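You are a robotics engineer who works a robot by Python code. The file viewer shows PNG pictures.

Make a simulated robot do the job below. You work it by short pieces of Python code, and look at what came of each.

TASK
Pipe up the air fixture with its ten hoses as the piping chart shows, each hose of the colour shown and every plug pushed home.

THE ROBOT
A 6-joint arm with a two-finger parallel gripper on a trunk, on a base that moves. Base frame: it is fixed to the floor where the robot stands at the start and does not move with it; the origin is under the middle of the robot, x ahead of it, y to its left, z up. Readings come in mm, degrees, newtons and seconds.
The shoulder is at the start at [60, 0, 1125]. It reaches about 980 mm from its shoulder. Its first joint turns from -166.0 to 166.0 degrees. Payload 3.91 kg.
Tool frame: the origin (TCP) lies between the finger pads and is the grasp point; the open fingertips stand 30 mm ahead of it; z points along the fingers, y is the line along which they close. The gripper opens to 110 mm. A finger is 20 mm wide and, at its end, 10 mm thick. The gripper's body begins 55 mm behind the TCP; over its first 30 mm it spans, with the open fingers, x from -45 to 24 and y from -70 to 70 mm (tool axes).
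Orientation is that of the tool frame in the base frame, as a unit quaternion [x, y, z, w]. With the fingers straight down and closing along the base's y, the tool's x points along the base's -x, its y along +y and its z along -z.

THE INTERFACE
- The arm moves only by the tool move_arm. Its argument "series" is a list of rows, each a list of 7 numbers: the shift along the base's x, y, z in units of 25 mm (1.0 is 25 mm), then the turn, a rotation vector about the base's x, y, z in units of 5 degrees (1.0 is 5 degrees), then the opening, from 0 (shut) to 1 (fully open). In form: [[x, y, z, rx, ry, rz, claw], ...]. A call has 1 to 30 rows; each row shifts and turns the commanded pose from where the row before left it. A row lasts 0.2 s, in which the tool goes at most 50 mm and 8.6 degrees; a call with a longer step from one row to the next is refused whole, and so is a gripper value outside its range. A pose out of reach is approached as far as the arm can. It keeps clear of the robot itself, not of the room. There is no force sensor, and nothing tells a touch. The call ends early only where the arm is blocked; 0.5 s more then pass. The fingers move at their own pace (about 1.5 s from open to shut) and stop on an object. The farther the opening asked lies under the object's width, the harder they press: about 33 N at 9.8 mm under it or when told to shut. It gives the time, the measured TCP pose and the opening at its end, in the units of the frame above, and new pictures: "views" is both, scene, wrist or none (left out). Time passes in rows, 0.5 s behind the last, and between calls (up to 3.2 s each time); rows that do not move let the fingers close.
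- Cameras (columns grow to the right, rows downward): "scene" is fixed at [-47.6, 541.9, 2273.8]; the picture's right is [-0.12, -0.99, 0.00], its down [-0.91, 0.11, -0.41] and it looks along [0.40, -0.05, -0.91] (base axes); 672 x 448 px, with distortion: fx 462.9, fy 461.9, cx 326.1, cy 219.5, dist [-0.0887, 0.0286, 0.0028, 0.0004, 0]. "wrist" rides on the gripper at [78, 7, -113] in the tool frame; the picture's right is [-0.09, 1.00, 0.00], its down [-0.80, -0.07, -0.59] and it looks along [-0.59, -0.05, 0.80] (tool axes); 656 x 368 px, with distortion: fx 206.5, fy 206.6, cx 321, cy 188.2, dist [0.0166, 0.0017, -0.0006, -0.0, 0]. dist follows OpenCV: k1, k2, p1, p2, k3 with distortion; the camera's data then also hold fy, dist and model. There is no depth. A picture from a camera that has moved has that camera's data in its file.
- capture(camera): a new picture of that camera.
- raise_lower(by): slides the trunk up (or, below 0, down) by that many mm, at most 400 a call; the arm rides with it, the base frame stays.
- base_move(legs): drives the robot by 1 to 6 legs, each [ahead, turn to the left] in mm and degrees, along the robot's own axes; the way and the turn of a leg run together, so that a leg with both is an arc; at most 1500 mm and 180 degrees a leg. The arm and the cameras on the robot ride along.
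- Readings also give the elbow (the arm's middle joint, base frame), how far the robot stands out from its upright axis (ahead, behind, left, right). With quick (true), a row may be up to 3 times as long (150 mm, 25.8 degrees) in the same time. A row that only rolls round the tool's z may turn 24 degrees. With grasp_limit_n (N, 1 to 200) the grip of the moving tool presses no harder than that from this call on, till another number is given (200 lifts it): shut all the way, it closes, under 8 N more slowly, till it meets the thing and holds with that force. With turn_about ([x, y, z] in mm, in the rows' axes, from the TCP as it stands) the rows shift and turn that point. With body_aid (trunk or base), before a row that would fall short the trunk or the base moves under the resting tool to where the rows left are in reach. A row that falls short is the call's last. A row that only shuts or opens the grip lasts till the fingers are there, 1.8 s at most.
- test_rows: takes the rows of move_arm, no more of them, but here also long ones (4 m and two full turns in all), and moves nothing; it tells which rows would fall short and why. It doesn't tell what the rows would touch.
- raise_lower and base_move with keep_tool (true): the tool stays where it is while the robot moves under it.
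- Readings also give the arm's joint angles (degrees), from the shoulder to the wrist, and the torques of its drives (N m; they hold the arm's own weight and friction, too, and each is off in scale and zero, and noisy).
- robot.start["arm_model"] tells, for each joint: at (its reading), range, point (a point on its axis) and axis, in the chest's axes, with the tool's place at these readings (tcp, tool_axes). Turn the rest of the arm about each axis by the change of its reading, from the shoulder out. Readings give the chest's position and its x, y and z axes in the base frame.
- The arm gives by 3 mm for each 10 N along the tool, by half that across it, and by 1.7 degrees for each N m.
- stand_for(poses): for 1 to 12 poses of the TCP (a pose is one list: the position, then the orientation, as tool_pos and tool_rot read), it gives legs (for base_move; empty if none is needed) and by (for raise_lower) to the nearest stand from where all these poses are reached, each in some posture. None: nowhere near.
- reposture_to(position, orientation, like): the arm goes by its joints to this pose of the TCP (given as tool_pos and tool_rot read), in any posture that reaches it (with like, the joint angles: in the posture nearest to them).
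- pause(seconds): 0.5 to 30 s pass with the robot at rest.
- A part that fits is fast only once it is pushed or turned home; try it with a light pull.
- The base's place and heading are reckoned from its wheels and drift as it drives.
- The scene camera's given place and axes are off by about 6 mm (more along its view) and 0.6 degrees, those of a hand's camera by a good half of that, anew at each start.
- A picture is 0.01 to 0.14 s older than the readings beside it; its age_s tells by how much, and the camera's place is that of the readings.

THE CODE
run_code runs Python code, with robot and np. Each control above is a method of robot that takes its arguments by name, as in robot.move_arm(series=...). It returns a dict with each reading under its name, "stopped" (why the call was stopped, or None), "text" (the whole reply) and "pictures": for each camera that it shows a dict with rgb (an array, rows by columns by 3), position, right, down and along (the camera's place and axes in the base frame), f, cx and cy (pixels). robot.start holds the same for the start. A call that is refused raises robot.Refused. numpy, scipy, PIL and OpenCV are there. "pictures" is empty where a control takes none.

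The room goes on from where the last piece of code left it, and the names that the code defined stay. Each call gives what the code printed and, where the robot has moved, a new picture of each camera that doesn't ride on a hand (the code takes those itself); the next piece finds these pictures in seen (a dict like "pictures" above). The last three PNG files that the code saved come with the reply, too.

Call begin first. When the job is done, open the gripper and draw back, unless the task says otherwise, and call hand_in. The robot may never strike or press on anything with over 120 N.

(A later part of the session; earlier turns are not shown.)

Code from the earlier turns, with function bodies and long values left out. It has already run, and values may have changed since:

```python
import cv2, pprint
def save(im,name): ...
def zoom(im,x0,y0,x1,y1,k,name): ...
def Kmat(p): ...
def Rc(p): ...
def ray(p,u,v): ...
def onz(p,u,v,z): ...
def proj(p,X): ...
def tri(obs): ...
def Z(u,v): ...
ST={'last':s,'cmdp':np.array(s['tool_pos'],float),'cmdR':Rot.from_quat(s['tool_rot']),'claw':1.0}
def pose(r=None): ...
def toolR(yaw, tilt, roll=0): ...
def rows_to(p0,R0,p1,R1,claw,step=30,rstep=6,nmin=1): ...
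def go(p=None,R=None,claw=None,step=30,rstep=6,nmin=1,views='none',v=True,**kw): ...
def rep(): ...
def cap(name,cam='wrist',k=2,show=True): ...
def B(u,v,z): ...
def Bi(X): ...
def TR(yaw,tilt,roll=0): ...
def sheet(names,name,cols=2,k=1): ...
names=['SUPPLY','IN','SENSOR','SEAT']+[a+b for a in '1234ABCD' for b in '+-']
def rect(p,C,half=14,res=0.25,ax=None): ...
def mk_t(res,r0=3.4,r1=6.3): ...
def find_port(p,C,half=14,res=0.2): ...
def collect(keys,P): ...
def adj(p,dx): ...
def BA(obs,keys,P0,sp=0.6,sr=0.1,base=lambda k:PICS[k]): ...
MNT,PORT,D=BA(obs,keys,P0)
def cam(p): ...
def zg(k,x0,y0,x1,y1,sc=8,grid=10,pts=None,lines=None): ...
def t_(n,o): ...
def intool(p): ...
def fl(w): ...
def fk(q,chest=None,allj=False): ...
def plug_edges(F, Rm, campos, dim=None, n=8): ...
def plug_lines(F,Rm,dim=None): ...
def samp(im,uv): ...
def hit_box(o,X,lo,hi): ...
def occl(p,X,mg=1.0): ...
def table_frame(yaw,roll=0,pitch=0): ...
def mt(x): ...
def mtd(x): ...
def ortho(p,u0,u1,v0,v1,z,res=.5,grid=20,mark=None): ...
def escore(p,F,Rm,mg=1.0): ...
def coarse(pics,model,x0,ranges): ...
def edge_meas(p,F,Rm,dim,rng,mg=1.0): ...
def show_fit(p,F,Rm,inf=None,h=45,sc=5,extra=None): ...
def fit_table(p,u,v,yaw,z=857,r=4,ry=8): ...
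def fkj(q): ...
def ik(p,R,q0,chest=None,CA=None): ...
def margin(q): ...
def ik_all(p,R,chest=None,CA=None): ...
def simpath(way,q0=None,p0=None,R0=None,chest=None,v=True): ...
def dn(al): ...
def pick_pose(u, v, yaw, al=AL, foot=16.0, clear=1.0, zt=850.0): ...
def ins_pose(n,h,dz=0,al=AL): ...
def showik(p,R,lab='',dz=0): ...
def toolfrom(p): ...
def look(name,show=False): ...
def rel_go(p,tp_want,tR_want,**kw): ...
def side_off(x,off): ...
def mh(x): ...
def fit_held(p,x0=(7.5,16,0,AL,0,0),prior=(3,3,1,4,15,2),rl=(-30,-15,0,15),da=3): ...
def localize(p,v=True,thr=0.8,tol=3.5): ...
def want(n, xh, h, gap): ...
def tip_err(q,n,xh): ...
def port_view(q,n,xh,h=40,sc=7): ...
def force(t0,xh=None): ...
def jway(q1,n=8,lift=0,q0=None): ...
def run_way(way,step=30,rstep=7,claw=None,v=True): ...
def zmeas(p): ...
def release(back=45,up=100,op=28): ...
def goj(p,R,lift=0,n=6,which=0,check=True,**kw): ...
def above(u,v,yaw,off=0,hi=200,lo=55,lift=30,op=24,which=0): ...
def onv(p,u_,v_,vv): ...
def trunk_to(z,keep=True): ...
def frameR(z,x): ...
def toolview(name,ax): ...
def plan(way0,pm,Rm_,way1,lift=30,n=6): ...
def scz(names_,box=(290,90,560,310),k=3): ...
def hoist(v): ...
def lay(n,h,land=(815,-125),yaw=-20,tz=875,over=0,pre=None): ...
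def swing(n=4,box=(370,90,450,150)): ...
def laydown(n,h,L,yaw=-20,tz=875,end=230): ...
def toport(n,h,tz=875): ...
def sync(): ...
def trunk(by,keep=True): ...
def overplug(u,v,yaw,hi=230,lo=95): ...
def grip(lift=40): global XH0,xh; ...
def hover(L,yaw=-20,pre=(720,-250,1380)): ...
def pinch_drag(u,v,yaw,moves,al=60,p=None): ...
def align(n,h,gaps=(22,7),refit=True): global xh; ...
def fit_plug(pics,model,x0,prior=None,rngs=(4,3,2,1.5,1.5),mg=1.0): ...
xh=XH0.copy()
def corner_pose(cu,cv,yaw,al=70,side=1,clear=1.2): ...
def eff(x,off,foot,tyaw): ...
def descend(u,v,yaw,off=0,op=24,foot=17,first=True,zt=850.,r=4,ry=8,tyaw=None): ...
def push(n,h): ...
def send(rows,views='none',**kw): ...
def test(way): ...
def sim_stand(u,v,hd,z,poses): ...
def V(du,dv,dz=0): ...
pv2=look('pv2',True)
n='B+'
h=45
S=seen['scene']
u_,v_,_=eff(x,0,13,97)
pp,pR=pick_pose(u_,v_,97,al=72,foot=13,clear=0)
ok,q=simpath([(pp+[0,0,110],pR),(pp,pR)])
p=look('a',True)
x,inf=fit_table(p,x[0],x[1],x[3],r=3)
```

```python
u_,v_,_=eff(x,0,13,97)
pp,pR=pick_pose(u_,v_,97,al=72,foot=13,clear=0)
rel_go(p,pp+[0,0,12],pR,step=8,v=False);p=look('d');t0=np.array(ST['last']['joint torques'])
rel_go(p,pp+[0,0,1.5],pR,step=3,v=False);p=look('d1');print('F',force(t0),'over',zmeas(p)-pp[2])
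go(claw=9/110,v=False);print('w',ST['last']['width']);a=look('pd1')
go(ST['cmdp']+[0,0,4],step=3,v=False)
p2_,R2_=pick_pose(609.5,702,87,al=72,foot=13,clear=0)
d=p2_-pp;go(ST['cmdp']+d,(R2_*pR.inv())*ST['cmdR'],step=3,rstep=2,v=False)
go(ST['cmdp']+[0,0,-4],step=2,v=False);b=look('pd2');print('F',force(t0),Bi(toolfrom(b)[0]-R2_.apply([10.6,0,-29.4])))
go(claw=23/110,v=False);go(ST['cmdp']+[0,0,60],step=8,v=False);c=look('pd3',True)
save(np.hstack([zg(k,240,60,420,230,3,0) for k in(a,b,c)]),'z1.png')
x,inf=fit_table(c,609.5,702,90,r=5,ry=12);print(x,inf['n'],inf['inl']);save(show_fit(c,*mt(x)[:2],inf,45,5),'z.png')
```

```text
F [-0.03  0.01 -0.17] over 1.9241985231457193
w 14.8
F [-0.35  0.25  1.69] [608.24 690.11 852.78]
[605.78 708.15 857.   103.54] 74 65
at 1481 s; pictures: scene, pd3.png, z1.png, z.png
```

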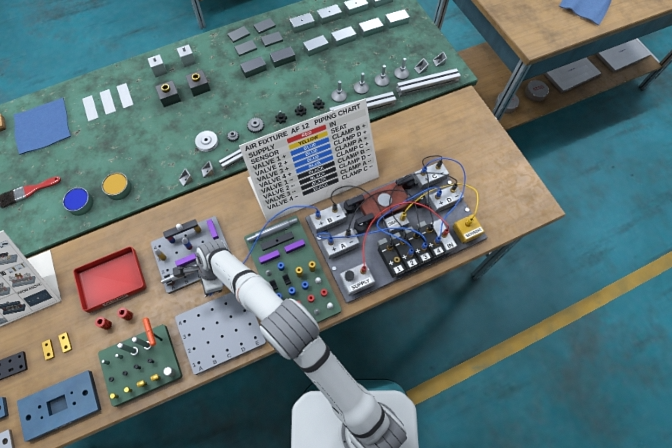

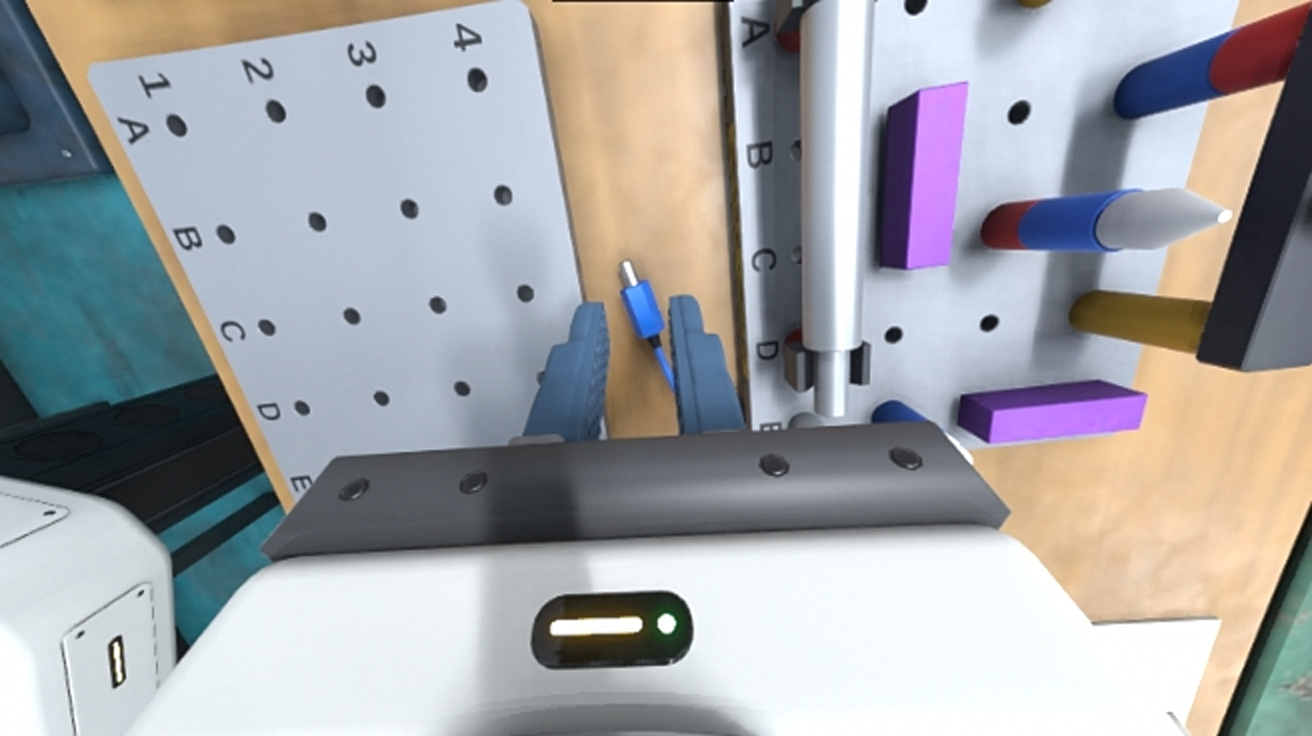

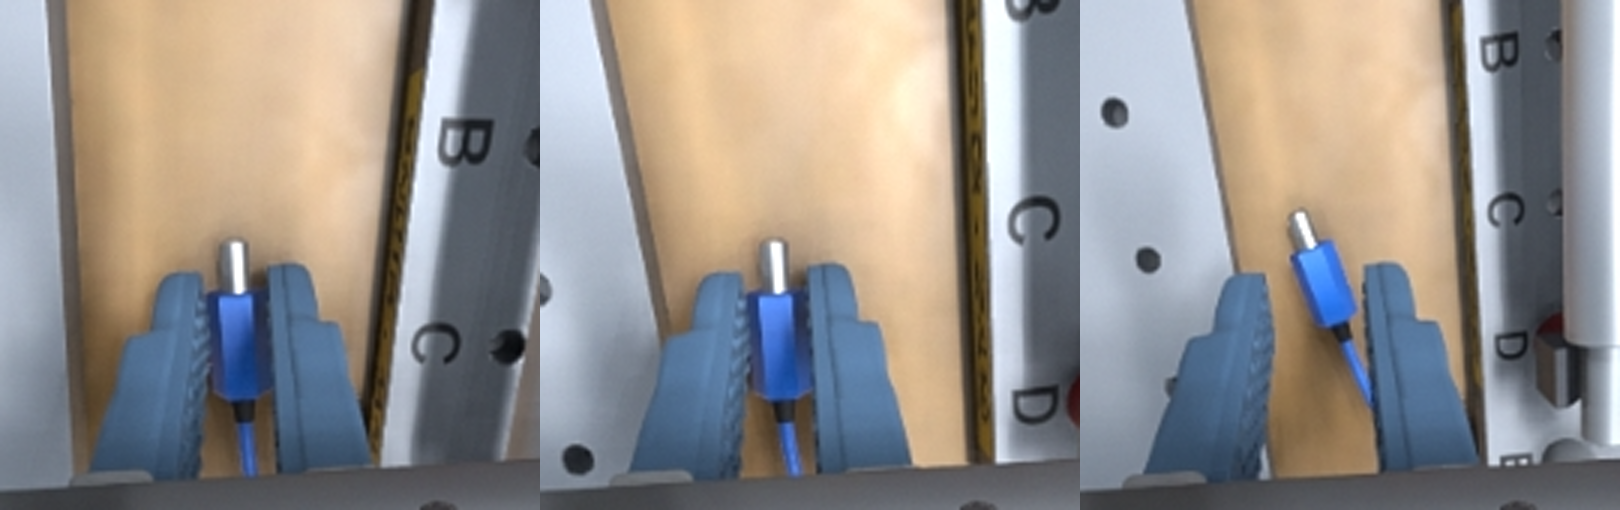

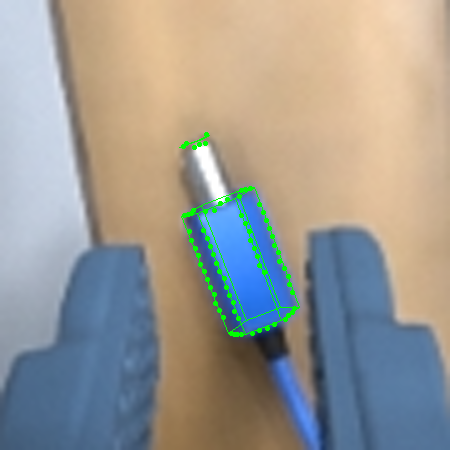

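```python
T=intool(c)
for px in ((548,347),(716,335),(570,320),(700,312),(525,432),(742,425)):
    o,d=ray(T,px[0]/2,px[1]/2);print(px,(o+d*(10-o[0])/d[0]).round(1))
print('hole C4',Bi(tri([(c,525/2,293/2),(pv2,816/2,101/2)])[0]),'B4',Bi(tri([(c,503/2,195/2),(pv2,882/2,114/2)])[0]))
print('edge',Bi(onz(c,578/2,285/2,866)),Bi(onz(c,560/2,180/2,866)))
u_,v_,_=eff(x,0,17,91);pp,pR=pick_pose(u_,v_,91,foot=17,clear=0)
for y in (-56,56): print(y,Bi(pp+pR.apply([-24,y,-55])).round(),Bi(pp+pR.apply([24,y,-55])).round())
print('box',Bi(pp+pR.apply([-45,0,-55])).round(),'wide',Bi(pp+pR.apply([-10,-30,5])).round(),Bi(pp+pR.apply([-10,30,5])).round())
```

```text
(548, 347) [ 10.  -26.8  -2.5]
(716, 335) [10.  25.2 -2.8]
(570, 320) [ 10.  -22.2  14.1]
(700, 312) [10.  22.1 12.7]
(525, 432) [ 10.  -25.4 -40.3]
(742, 425) [ 10.   25.3 -42.6]
hole C4 [551.89 711.55 864.3 ] B4 [551.77 757.01 864.15]
edge [579.52 712.06 866.  ] [579.92 759.4  866.  ]
-56 [555. 617. 894.] [555. 648. 931.]
56 [667. 619. 894.] [666. 650. 931.]
box [611. 605. 878.] wide [580. 673. 866.] [640. 674. 866.]
at 1481 s; pictures: none, as the robot has not moved
```

```python
ok,q=simpath([(pp+[0,0,100],pR),(pp,pR)]);assert ok
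go(pp+[0,0,100],pR,claw=27/110,step=10,rstep=4,v=False);go(pp+[0,0,55],pR,step=10,v=False)
x,f=descend(x[0],x[1],x[3],op=27,tyaw=91,r=4)
```

```text
q [-34  40   0  93  63  59  58] margin 54 err 0.0 jump 6 min|q6| 47
  q [-34  50   0  93  69  54  47] margin 54 err 0.0 jump 2 min|q6| 54
fit [606.14 706.76 857.   103.81] 77 72
fit [605.65 705.56 857.   103.46] 68 63
fit [606.35 707.27 857.   103.6 ] 74 67
left to go [-0.17  0.19 -3.07]
touch F [0.53 2.96 5.96] over bench 0.5
at 1487 s; pictures: scene, z.png
```

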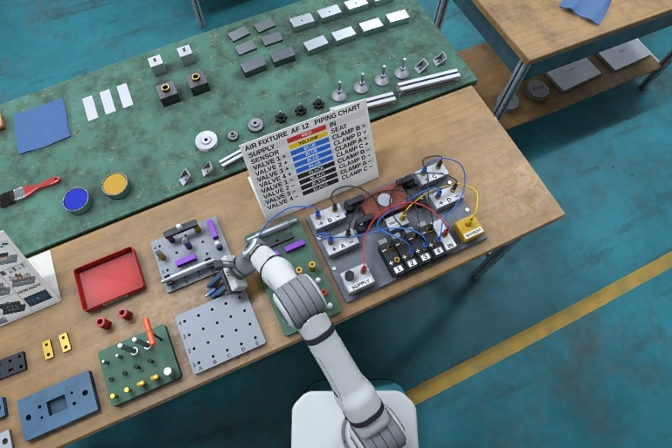

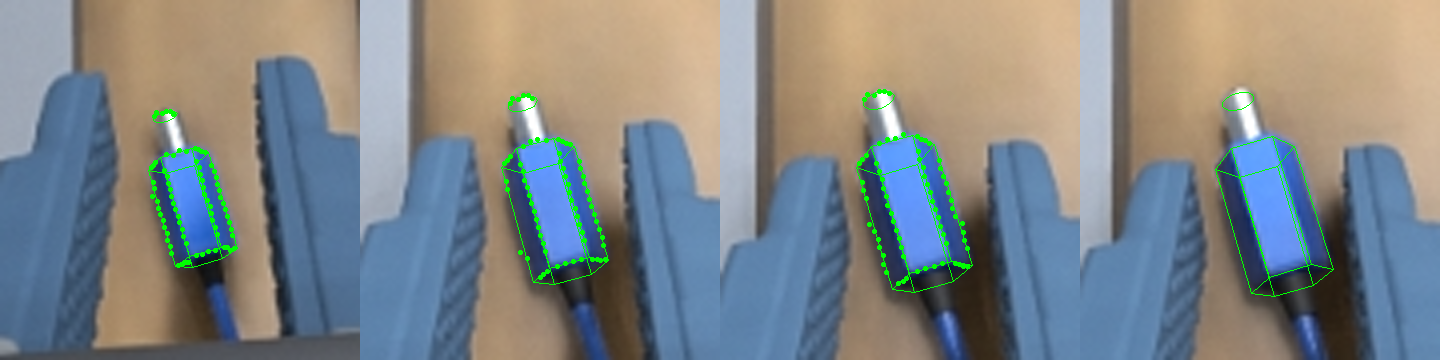

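```python
grip();sync();print(xh)
n='1+';h=-15
way=[(B(605,655,1010),TR(-85,-47)),(B(560,585,1120),TR(-70,-22)),(B(490,450,1175),TR(-48,5)),(B(450,290,1170),TR(-25,22))]
ok,q=simpath(way);print(ok);test(way)
for hh in (-5,-15,-25):
    for dz in (-100,-170): showik(*want(n,xh,hh,-20),'h%d dz%d'%(hh,dz),dz)
```

```text
width 14.8
held [ 7.02 18.22  0.24 39.98 28.28 -0.59] 55 49 sd [0.24 0.14 0.11 0.27 1.   0.45] tip [15.29  0.38 49.35]
[ 7.02 18.22  0.24 39.98 28.28 -0.59]
  q [-32  37   0  91  55  63  62] margin 52 err 0.0 jump 3 min|q6| 57
  q [-34  24   0  86  22  75  73] margin 40 err 0.0 jump 5 min|q6| 64
  q [-29   6   0 101  -4  71  55] margin 40 err 0.0 jump 4 min|q6| 71
  q [ -8  -6   0 116  -4  48  11] margin 31 err 0.0 jump 7 min|q6| 48
True
every row is in reach
h-5 dz-100 [([23, 9, 128, 68, 27, -100], 19), ([23, 9, 128, -112, -27, 80], 19)]
h-5 dz-170 [([23, 3, 122, 51, 33, -80], 24), ([23, 3, 122, -129, -33, 100], 24)]
h-15 dz-100 [([19, 7, 130, 71, 19, -93], 16), ([19, 7, 130, -109, -19, 87], 16)]
h-15 dz-170 [([19, 1, 125, 46, 25, -66], 22), ([19, 1, 125, -134, -25, 114], 22)]
h-25 dz-100 [([15, 6, 132, 70, 10, -81], 15), ([15, 6, 132, -110, -10, 99], 15)]
h-25 dz-170 [([15, -1, 126, 31, 18, -41], 20), ([15, -1, 126, -149, -18, 139], 15)]
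at 1489 s; pictures: scene, z2.png
```

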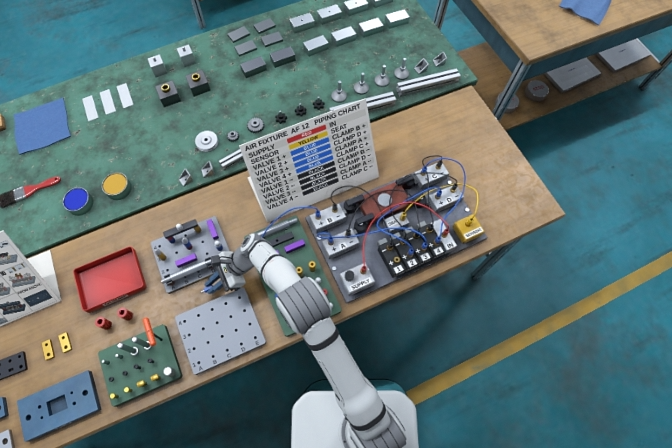

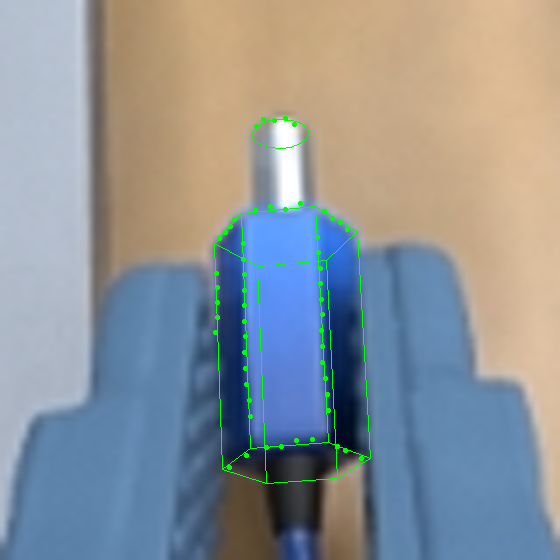

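```python
run_way(way[:2],step=8,rstep=3,v=False);cap('sc1','scene',show=False)
run_way(way[2:],step=10,rstep=3,v=False)
trunk_to(900)
cap('sc2','scene',show=False);scz(['sc1','sc2'],(190,150,430,350),3)
pw,Rw=want(n,xh,h,55)
way=[(pw+V(-15,50,110),TR(h,35)),(pw+V(-12,5,30),Rw),(pw,Rw)]
ok,q=simpath(way+[want(n,xh,h,-22)]);test(way+[want(n,xh,h,-22)]);look('a',True)
```

```text
t 1507.1 p [ 343.6  419.5 1170.1] err [0. 0. 0.] rerr [0. 0. 0.] w 14.8 q [-7.9, -6.9, 0.0, 94.1, -3.8, 71.3, 9.4] chest [-149.0, 426.4, 902.4]
  q [ 14 -11   0 108  17  51 -30] margin 39 err 0.0 jump 9 min|q6| 51
  q [ 20  -6   0 118  32  36 -50] margin 29 err 0.0 jump 6 min|q6| 36
  q [ 19  -3   0 119  35  32 -54] margin 28 err 0.0 jump 2 min|q6| 32
  q [ 19   3   0 127  52  23 -73] margin 20 err 0.0 jump 8 min|q6| 23
every row is in reach
at 1507 s; pictures: scene, z.png, a.png
```

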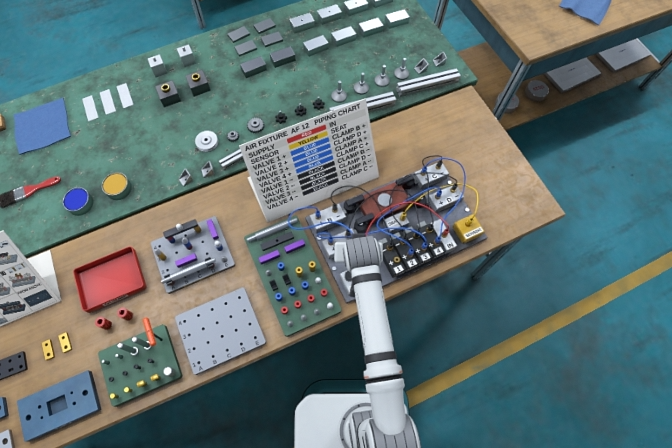

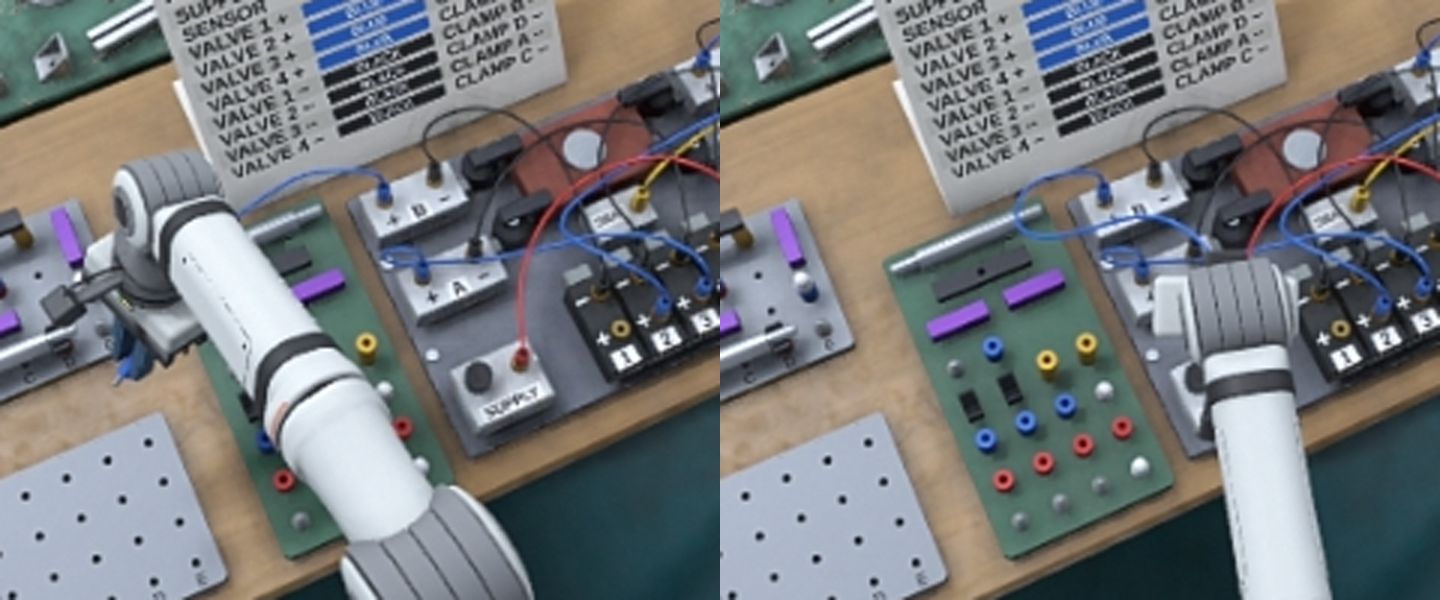

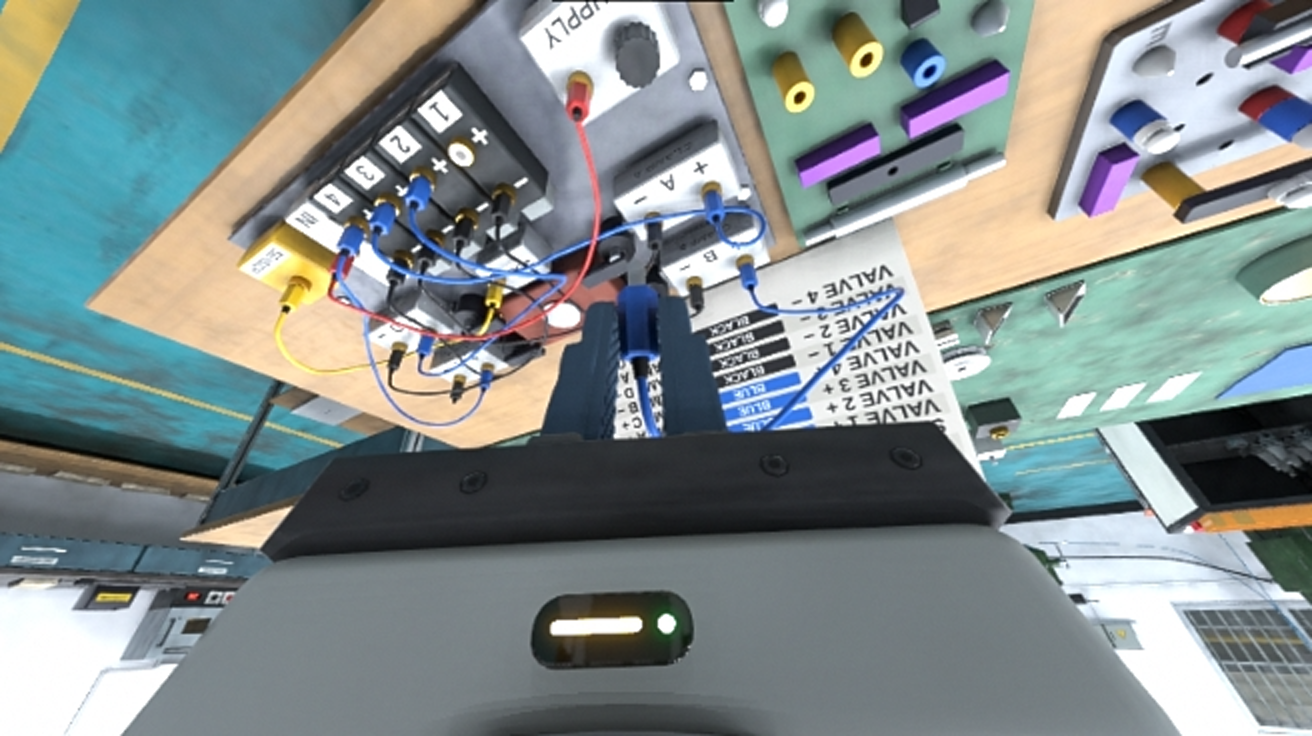

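```python
run_way(way,step=8,rstep=3)
e=align(n,h);print(e);look('a',True)
```

```text
t 1514.3 p [ 371.3  266.6 1015.1] err [-0.97 -0.75 -0.45] rerr [ 0.07  0.37 -0.29] w 14.8 q [19.3, -2.8, 0.0, 119.3, 34.3, 32.1, -52.7] chest [-149.0, 426.4, 902.4]
width 14.8
held [ 6.99 18.39  0.12 39.97 27.8  -0.01] 45 40 tip [15.38  0.12 49.49]
tip change [ 0.09 -0.26  0.15]
gap 22 tip [ 0.48  0.63 23.02] ['1+']
gap 7 tip [-1.16 -1.13  5.6 ] ['1+']
again tip [0.23 0.26 6.16] ['1+']
[0.23 0.26 6.16]
at 1517 s; pictures: scene, z1.png, a.png
```

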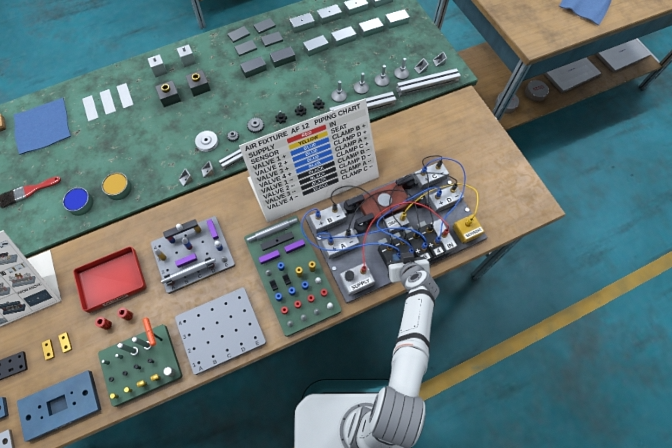

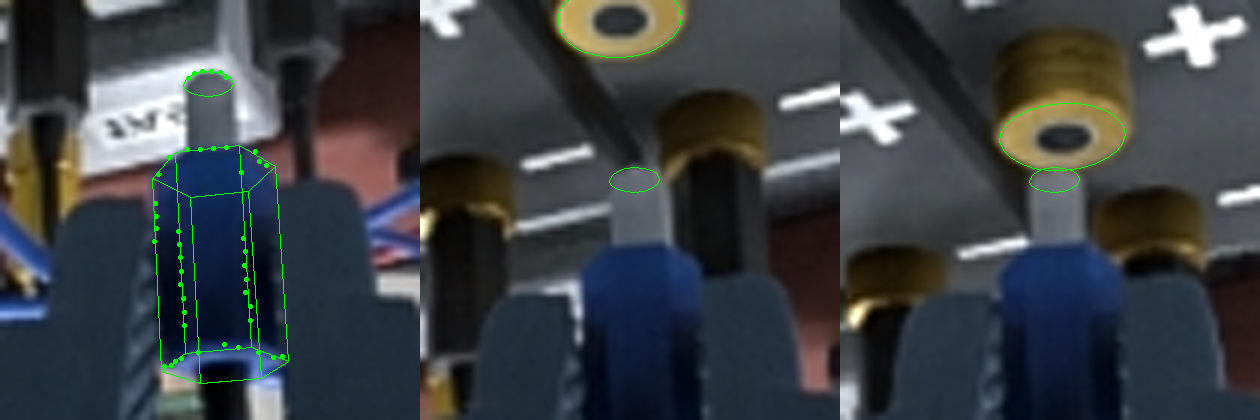

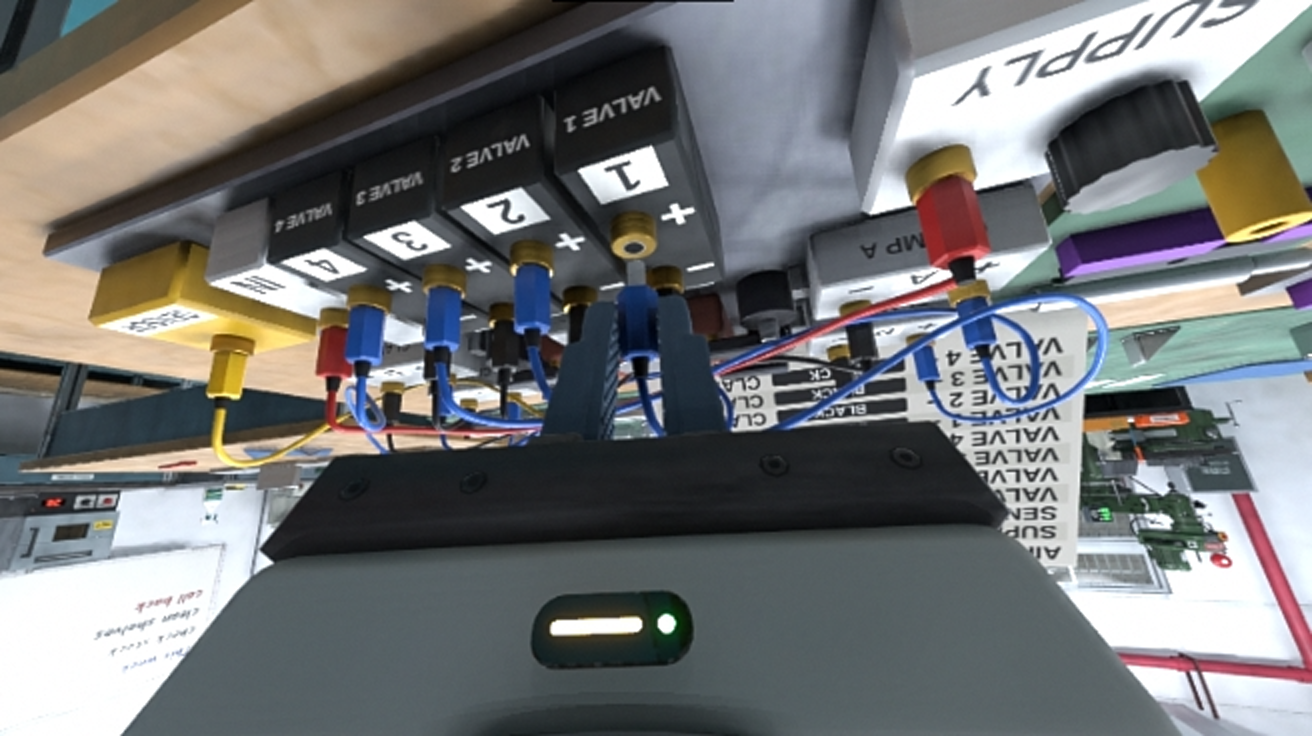

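```python
ok=push(n,h);print(ok)
if ok:
    release(back=40,up=0,op=27)
    test([(ST['cmdp']+[0,0,60],ST['cmdR'])])
    go(ST['cmdp']+[0,0,60],step=15,v=False)
    look('a',True)
```

```text
cmd -4.5 tip [ 0.04  0.74 -4.52] F [-1.22 -2.69  2.32] w 14.8 0
cmd -20.5 tip [ -0.15   0.25 -13.39] F [ 2.2   0.64 15.76] w 14.8 0
cmd -10.8 tip [  0.06   0.83 -14.02] F [-0.75 -1.17 -3.65] w 14.8 0
cmd -9.3 tip [  0.48  -0.03 -14.08] F [-1.34 -0.46 -9.29] w 14.8 0
cmd -17.3 tip [ -0.28   0.85 -14.13] F [2.05 0.88 6.6 ] w 14.8 0
LATCHED
True
every row is in reach
at 1528 s; pictures: scene, z2.png, r1.png, a.png
```

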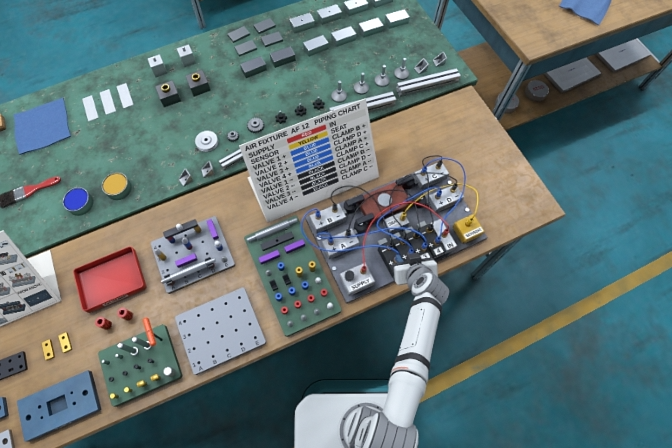

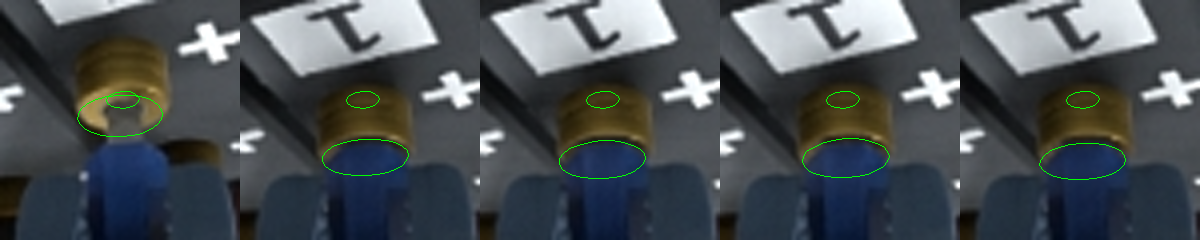

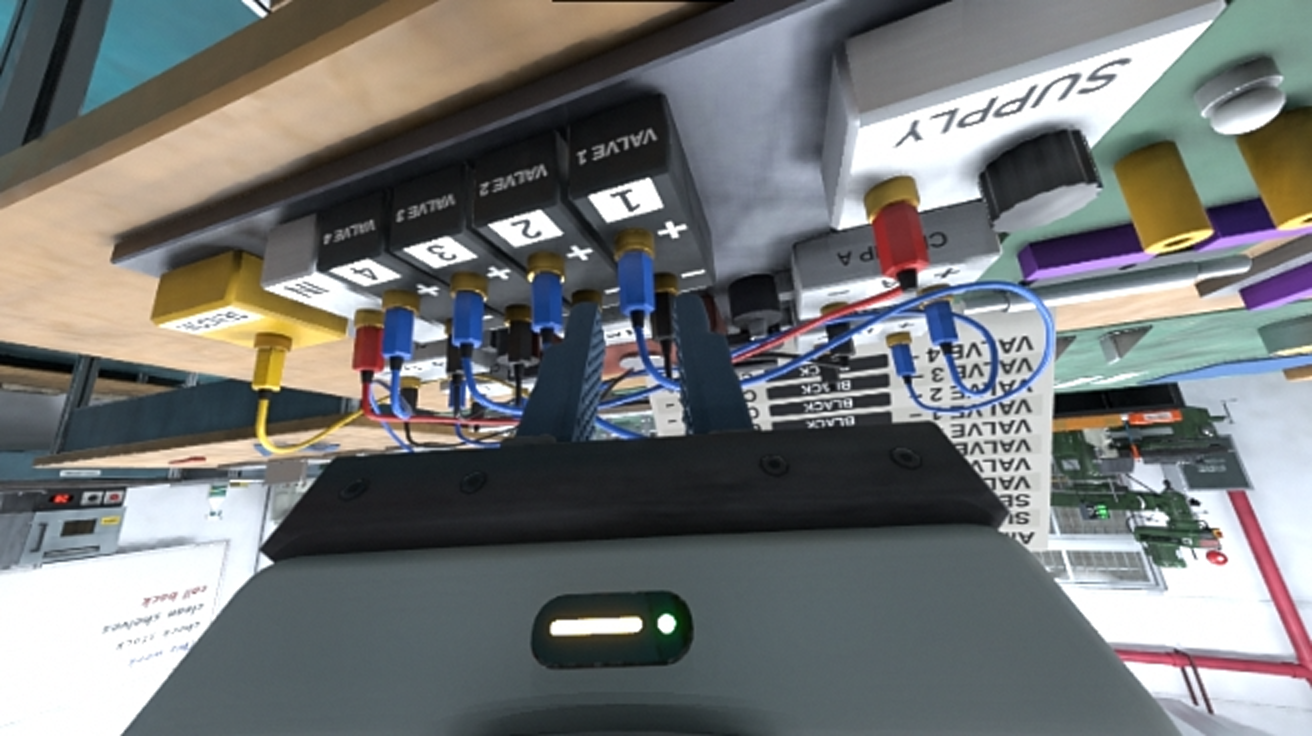

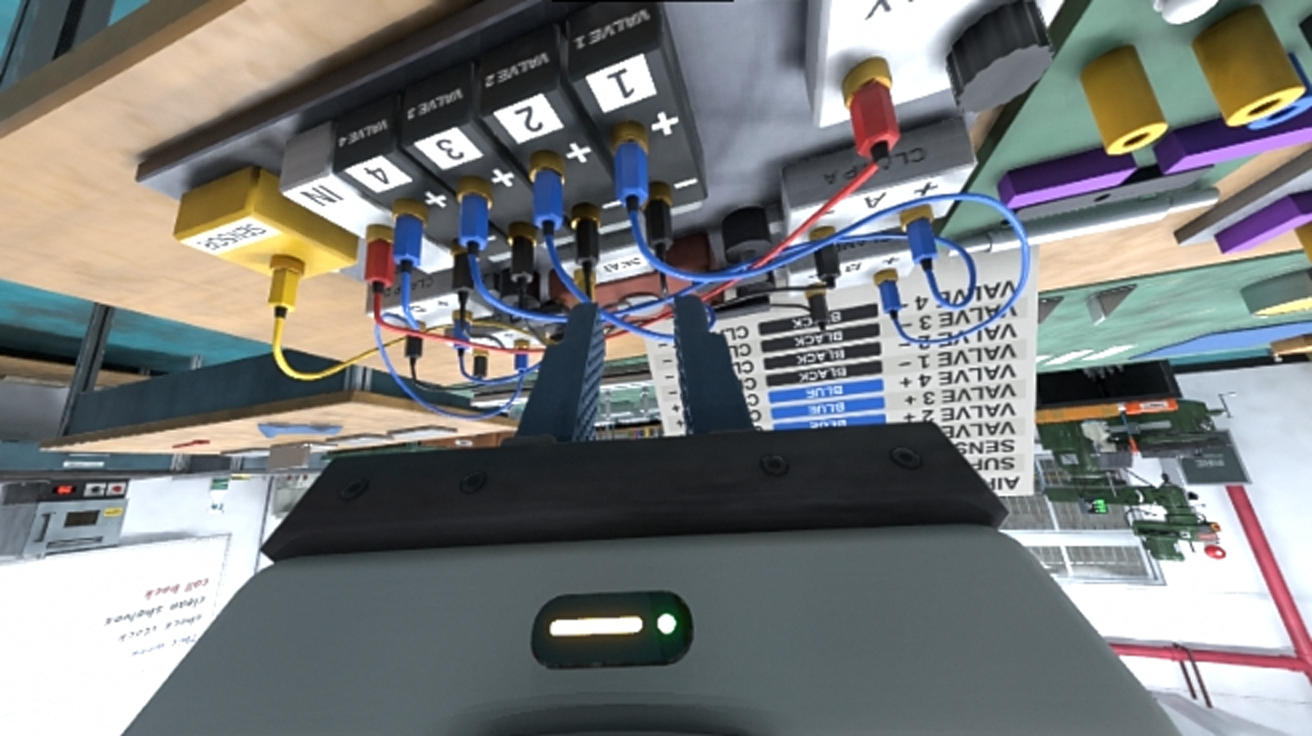

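```python
trunk_to(1080,False);go(claw=1.0,v=False)
fv=[]
for i,(pos,R_) in enumerate([(B(470,150,1100),TR(-10,15)),(B(470,-40,1100),TR(-20,15)),(B(620,-80,1100),TR(-30,20)),(B(640,270,1090),TR(-10,20)),(B(580,90,1170),TR(-10,0))]):
    try:
        goj(pos,R_,v=False,check=False);fv.append(look('F%d'%i,i==4))
    except Exception as ex: print(i,ex)
tiles=[]
for n_ in names:
    C=PORT[n_]+[0,0,5];best=None
    for p in fv:
        d=p['position']-C;D_=np.linalg.norm(d);uv=proj(p,C)[0]
        if not(25<uv[0]<630 and 22<uv[1]<195) or (C-p['position'])@p['along']<20 or occl(p,np.array([C,C+[0,0,20],C-[0,0,15]])).any(): continue
        sc_=np.hypot(*d[:2])/D_/D_
        if best is None or sc_>best[0]: best=(sc_,p,uv)
    if best is None: print('no view',n_);tiles.append(np.zeros((240,240,3),np.uint8));continue
    _,p,uv=best;x0,y0=int(uv[0])-20,int(uv[1])-20
    t=cv2.resize(p['rgb'][y0:y0+40,x0:x0+40],(240,240),interpolation=cv2.INTER_CUBIC)[::-1,::-1].copy();cv2.putText(t,n_,(5,22),0,.8,(255,0,255),2);tiles.append(t)
save(np.vstack([np.hstack(tiles[i:i+5]) for i in range(0,20,5)]),'z.png')
save(cv2.resize(fv[-1]['rgb'][::-1,::-1].copy(),None,fx=2.4,fy=2.4,interpolation=cv2.INTER_CUBIC),'z1.png')
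```

```text
t 1530.3 p [ 344.9  266.3 1215.1] err [0. 0. 0.] rerr [0. 0. 0.] w 26.6 q [21.5, -7.3, 0.0, 119.8, 33.2, 36.7, -51.9] chest [-147.8, 427.4, 1077.5]
at 1544 s; pictures: scene, F4.png, z.png, z1.png
```

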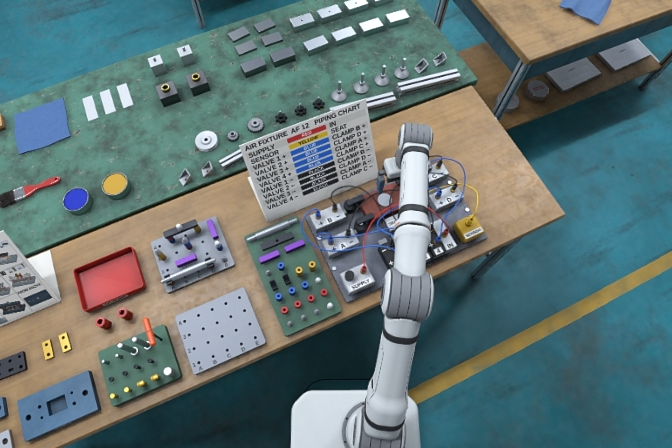

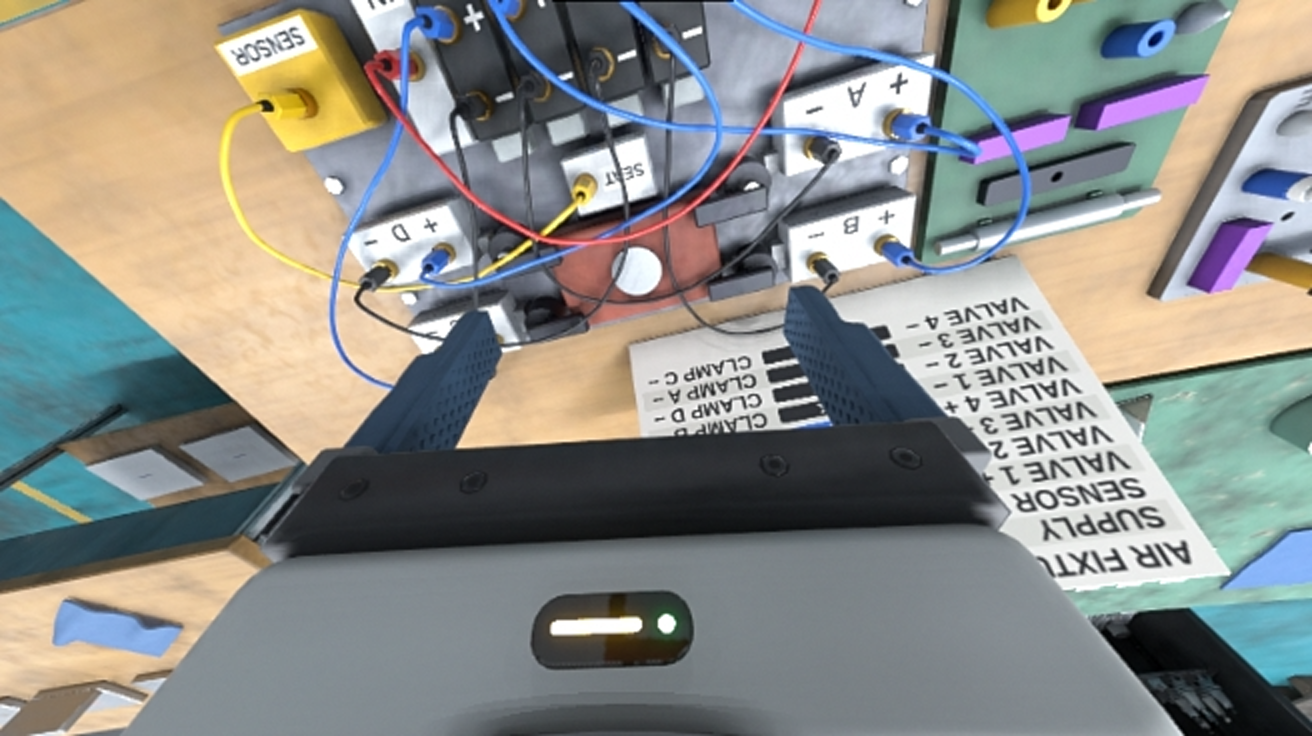

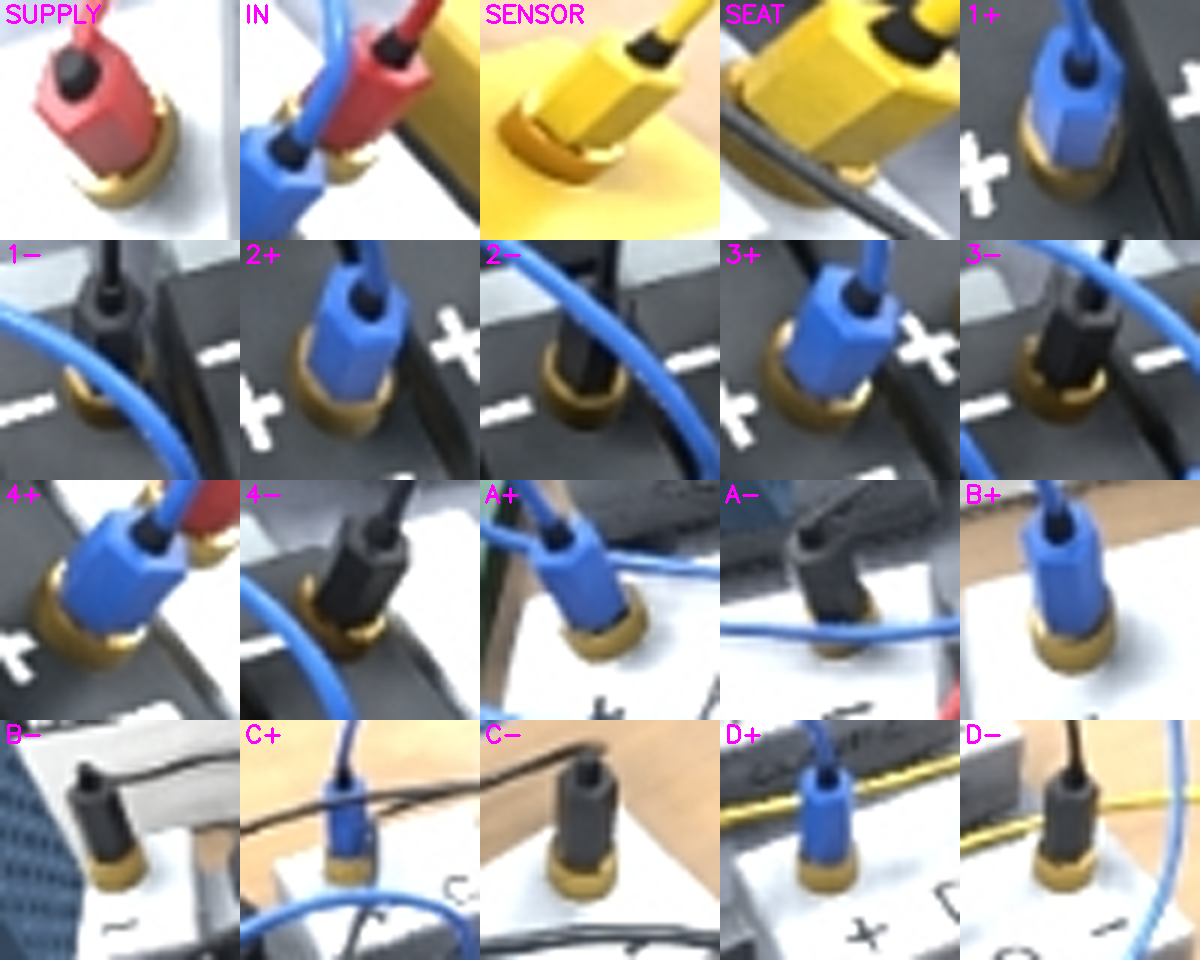

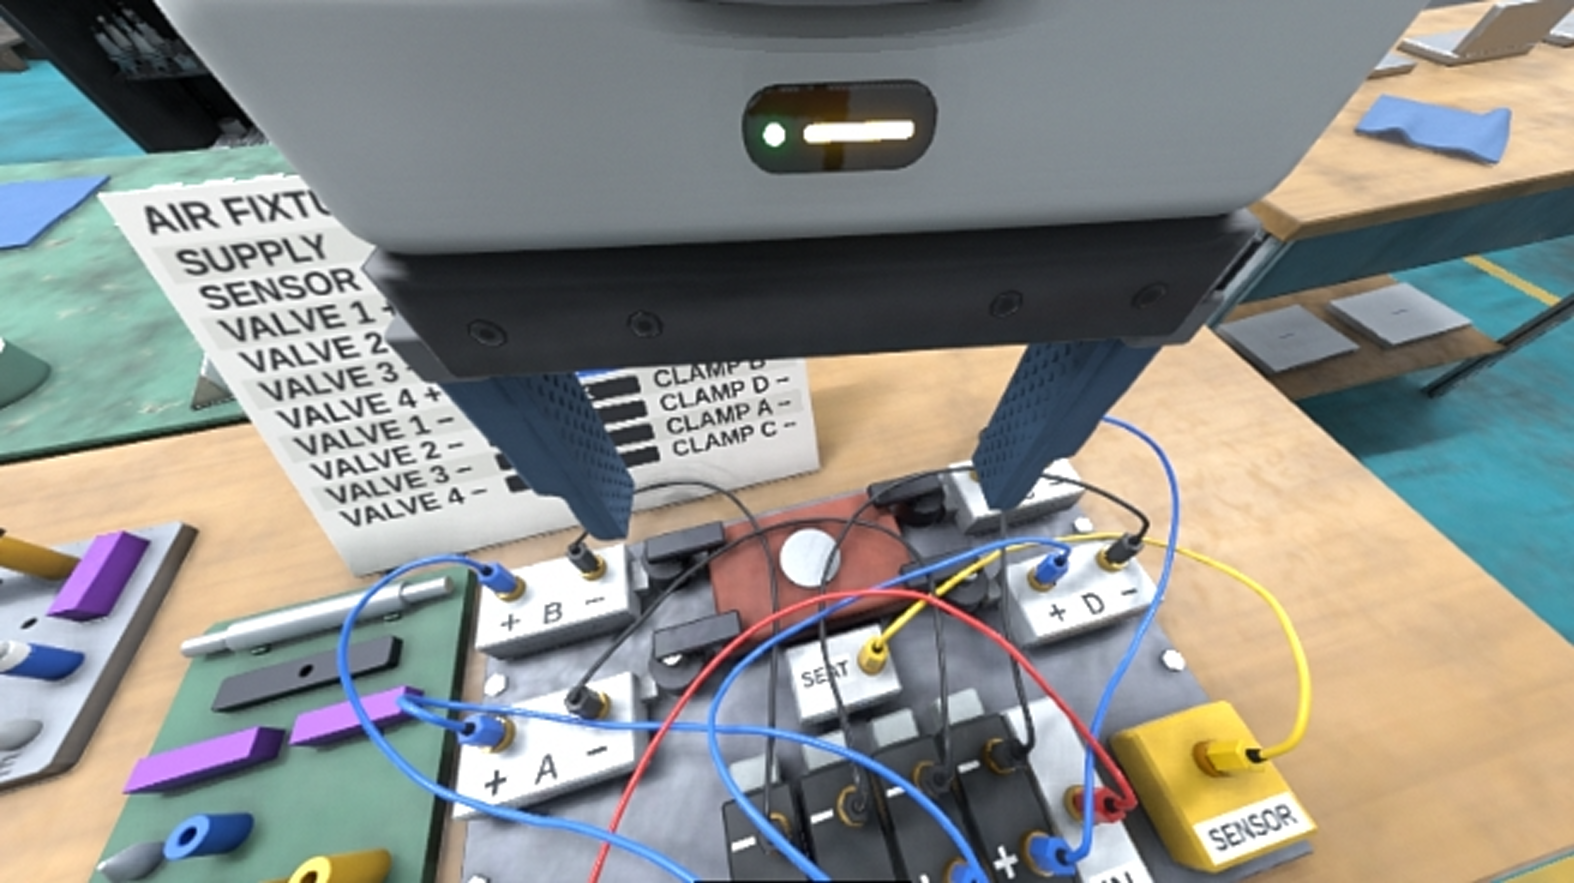

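```python
way=[(B(470,200,1280),TR(-15,5)),(B(380,330,1320),TR(-15,0))]
ok,q=simpath(way,v=False);test(way);assert ok
run_way(way,step=20,rstep=4);robot.pause(seconds=3)
s1=cap('end','scene',show=False);s0=robot.start['pictures']['scene']
a0=cv2.GaussianBlur(s0['rgb'],(3,3),0).astype(float);a1=cv2.GaussianBlur(s1['rgb'],(3,3),0).astype(float)
g=np.median(a1[:180]/np.maximum(a0[:180],1));df=np.clip(np.abs(a1/g-a0).max(2)*4,0,255).astype(np.uint8)
save(cv2.resize(np.hstack([s0['rgb'],np.dstack([df]*3)]),None,fx=1.2,fy=1.2),'z.png')
save(zg('end',235,90,505,310,5,0),'z1.png');print(ST['last']['text'])
```

```text
every row is in reach
t 1548.5 p [ 265.1  438.1 1319.6] err [ 0.66  0.7  -0.4 ] rerr [-0.34 -0.12  0.2 ] w 109.9 q [-9.2, -7.7, 0.0, 96.3, -0.3, 91.1, -0.1] chest [-147.4, 427.4, 1077.5]
time: 1548.5
tool_pos: [265.1, 438.1, 1319.6]
tool_rot: [-0.027, 1.0, -0.003, 0.001]
width: 109.9
joint angles: [-9.2, -7.7, 0.0, 96.3, -0.3, 91.1, -0.1]
joint torques: [-0.77, -7.56, -0.44, -8.07, 0.01, -0.07, 0.06]
elbow: [-105.2, 417.2, 1477.1]
joints allow a turn about the tool's z of: [170.0, -170.0]
trunk travel left (down, up): [-503.0, 107.0]
robot x, y, heading: [-150.4, 422.5, -6.3]
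stands out: [457.0, 260.0, 263.0, 263.0]
chest position: [-147.4, 427.4, 1077.5]
chest axes: [[0.994, -0.1089, -0.0004], [0.1089, 0.994, 0.0], [0.0004, 0.0, 1.0]]
at 1551 s; pictures: scene, z.png, z1.png
```

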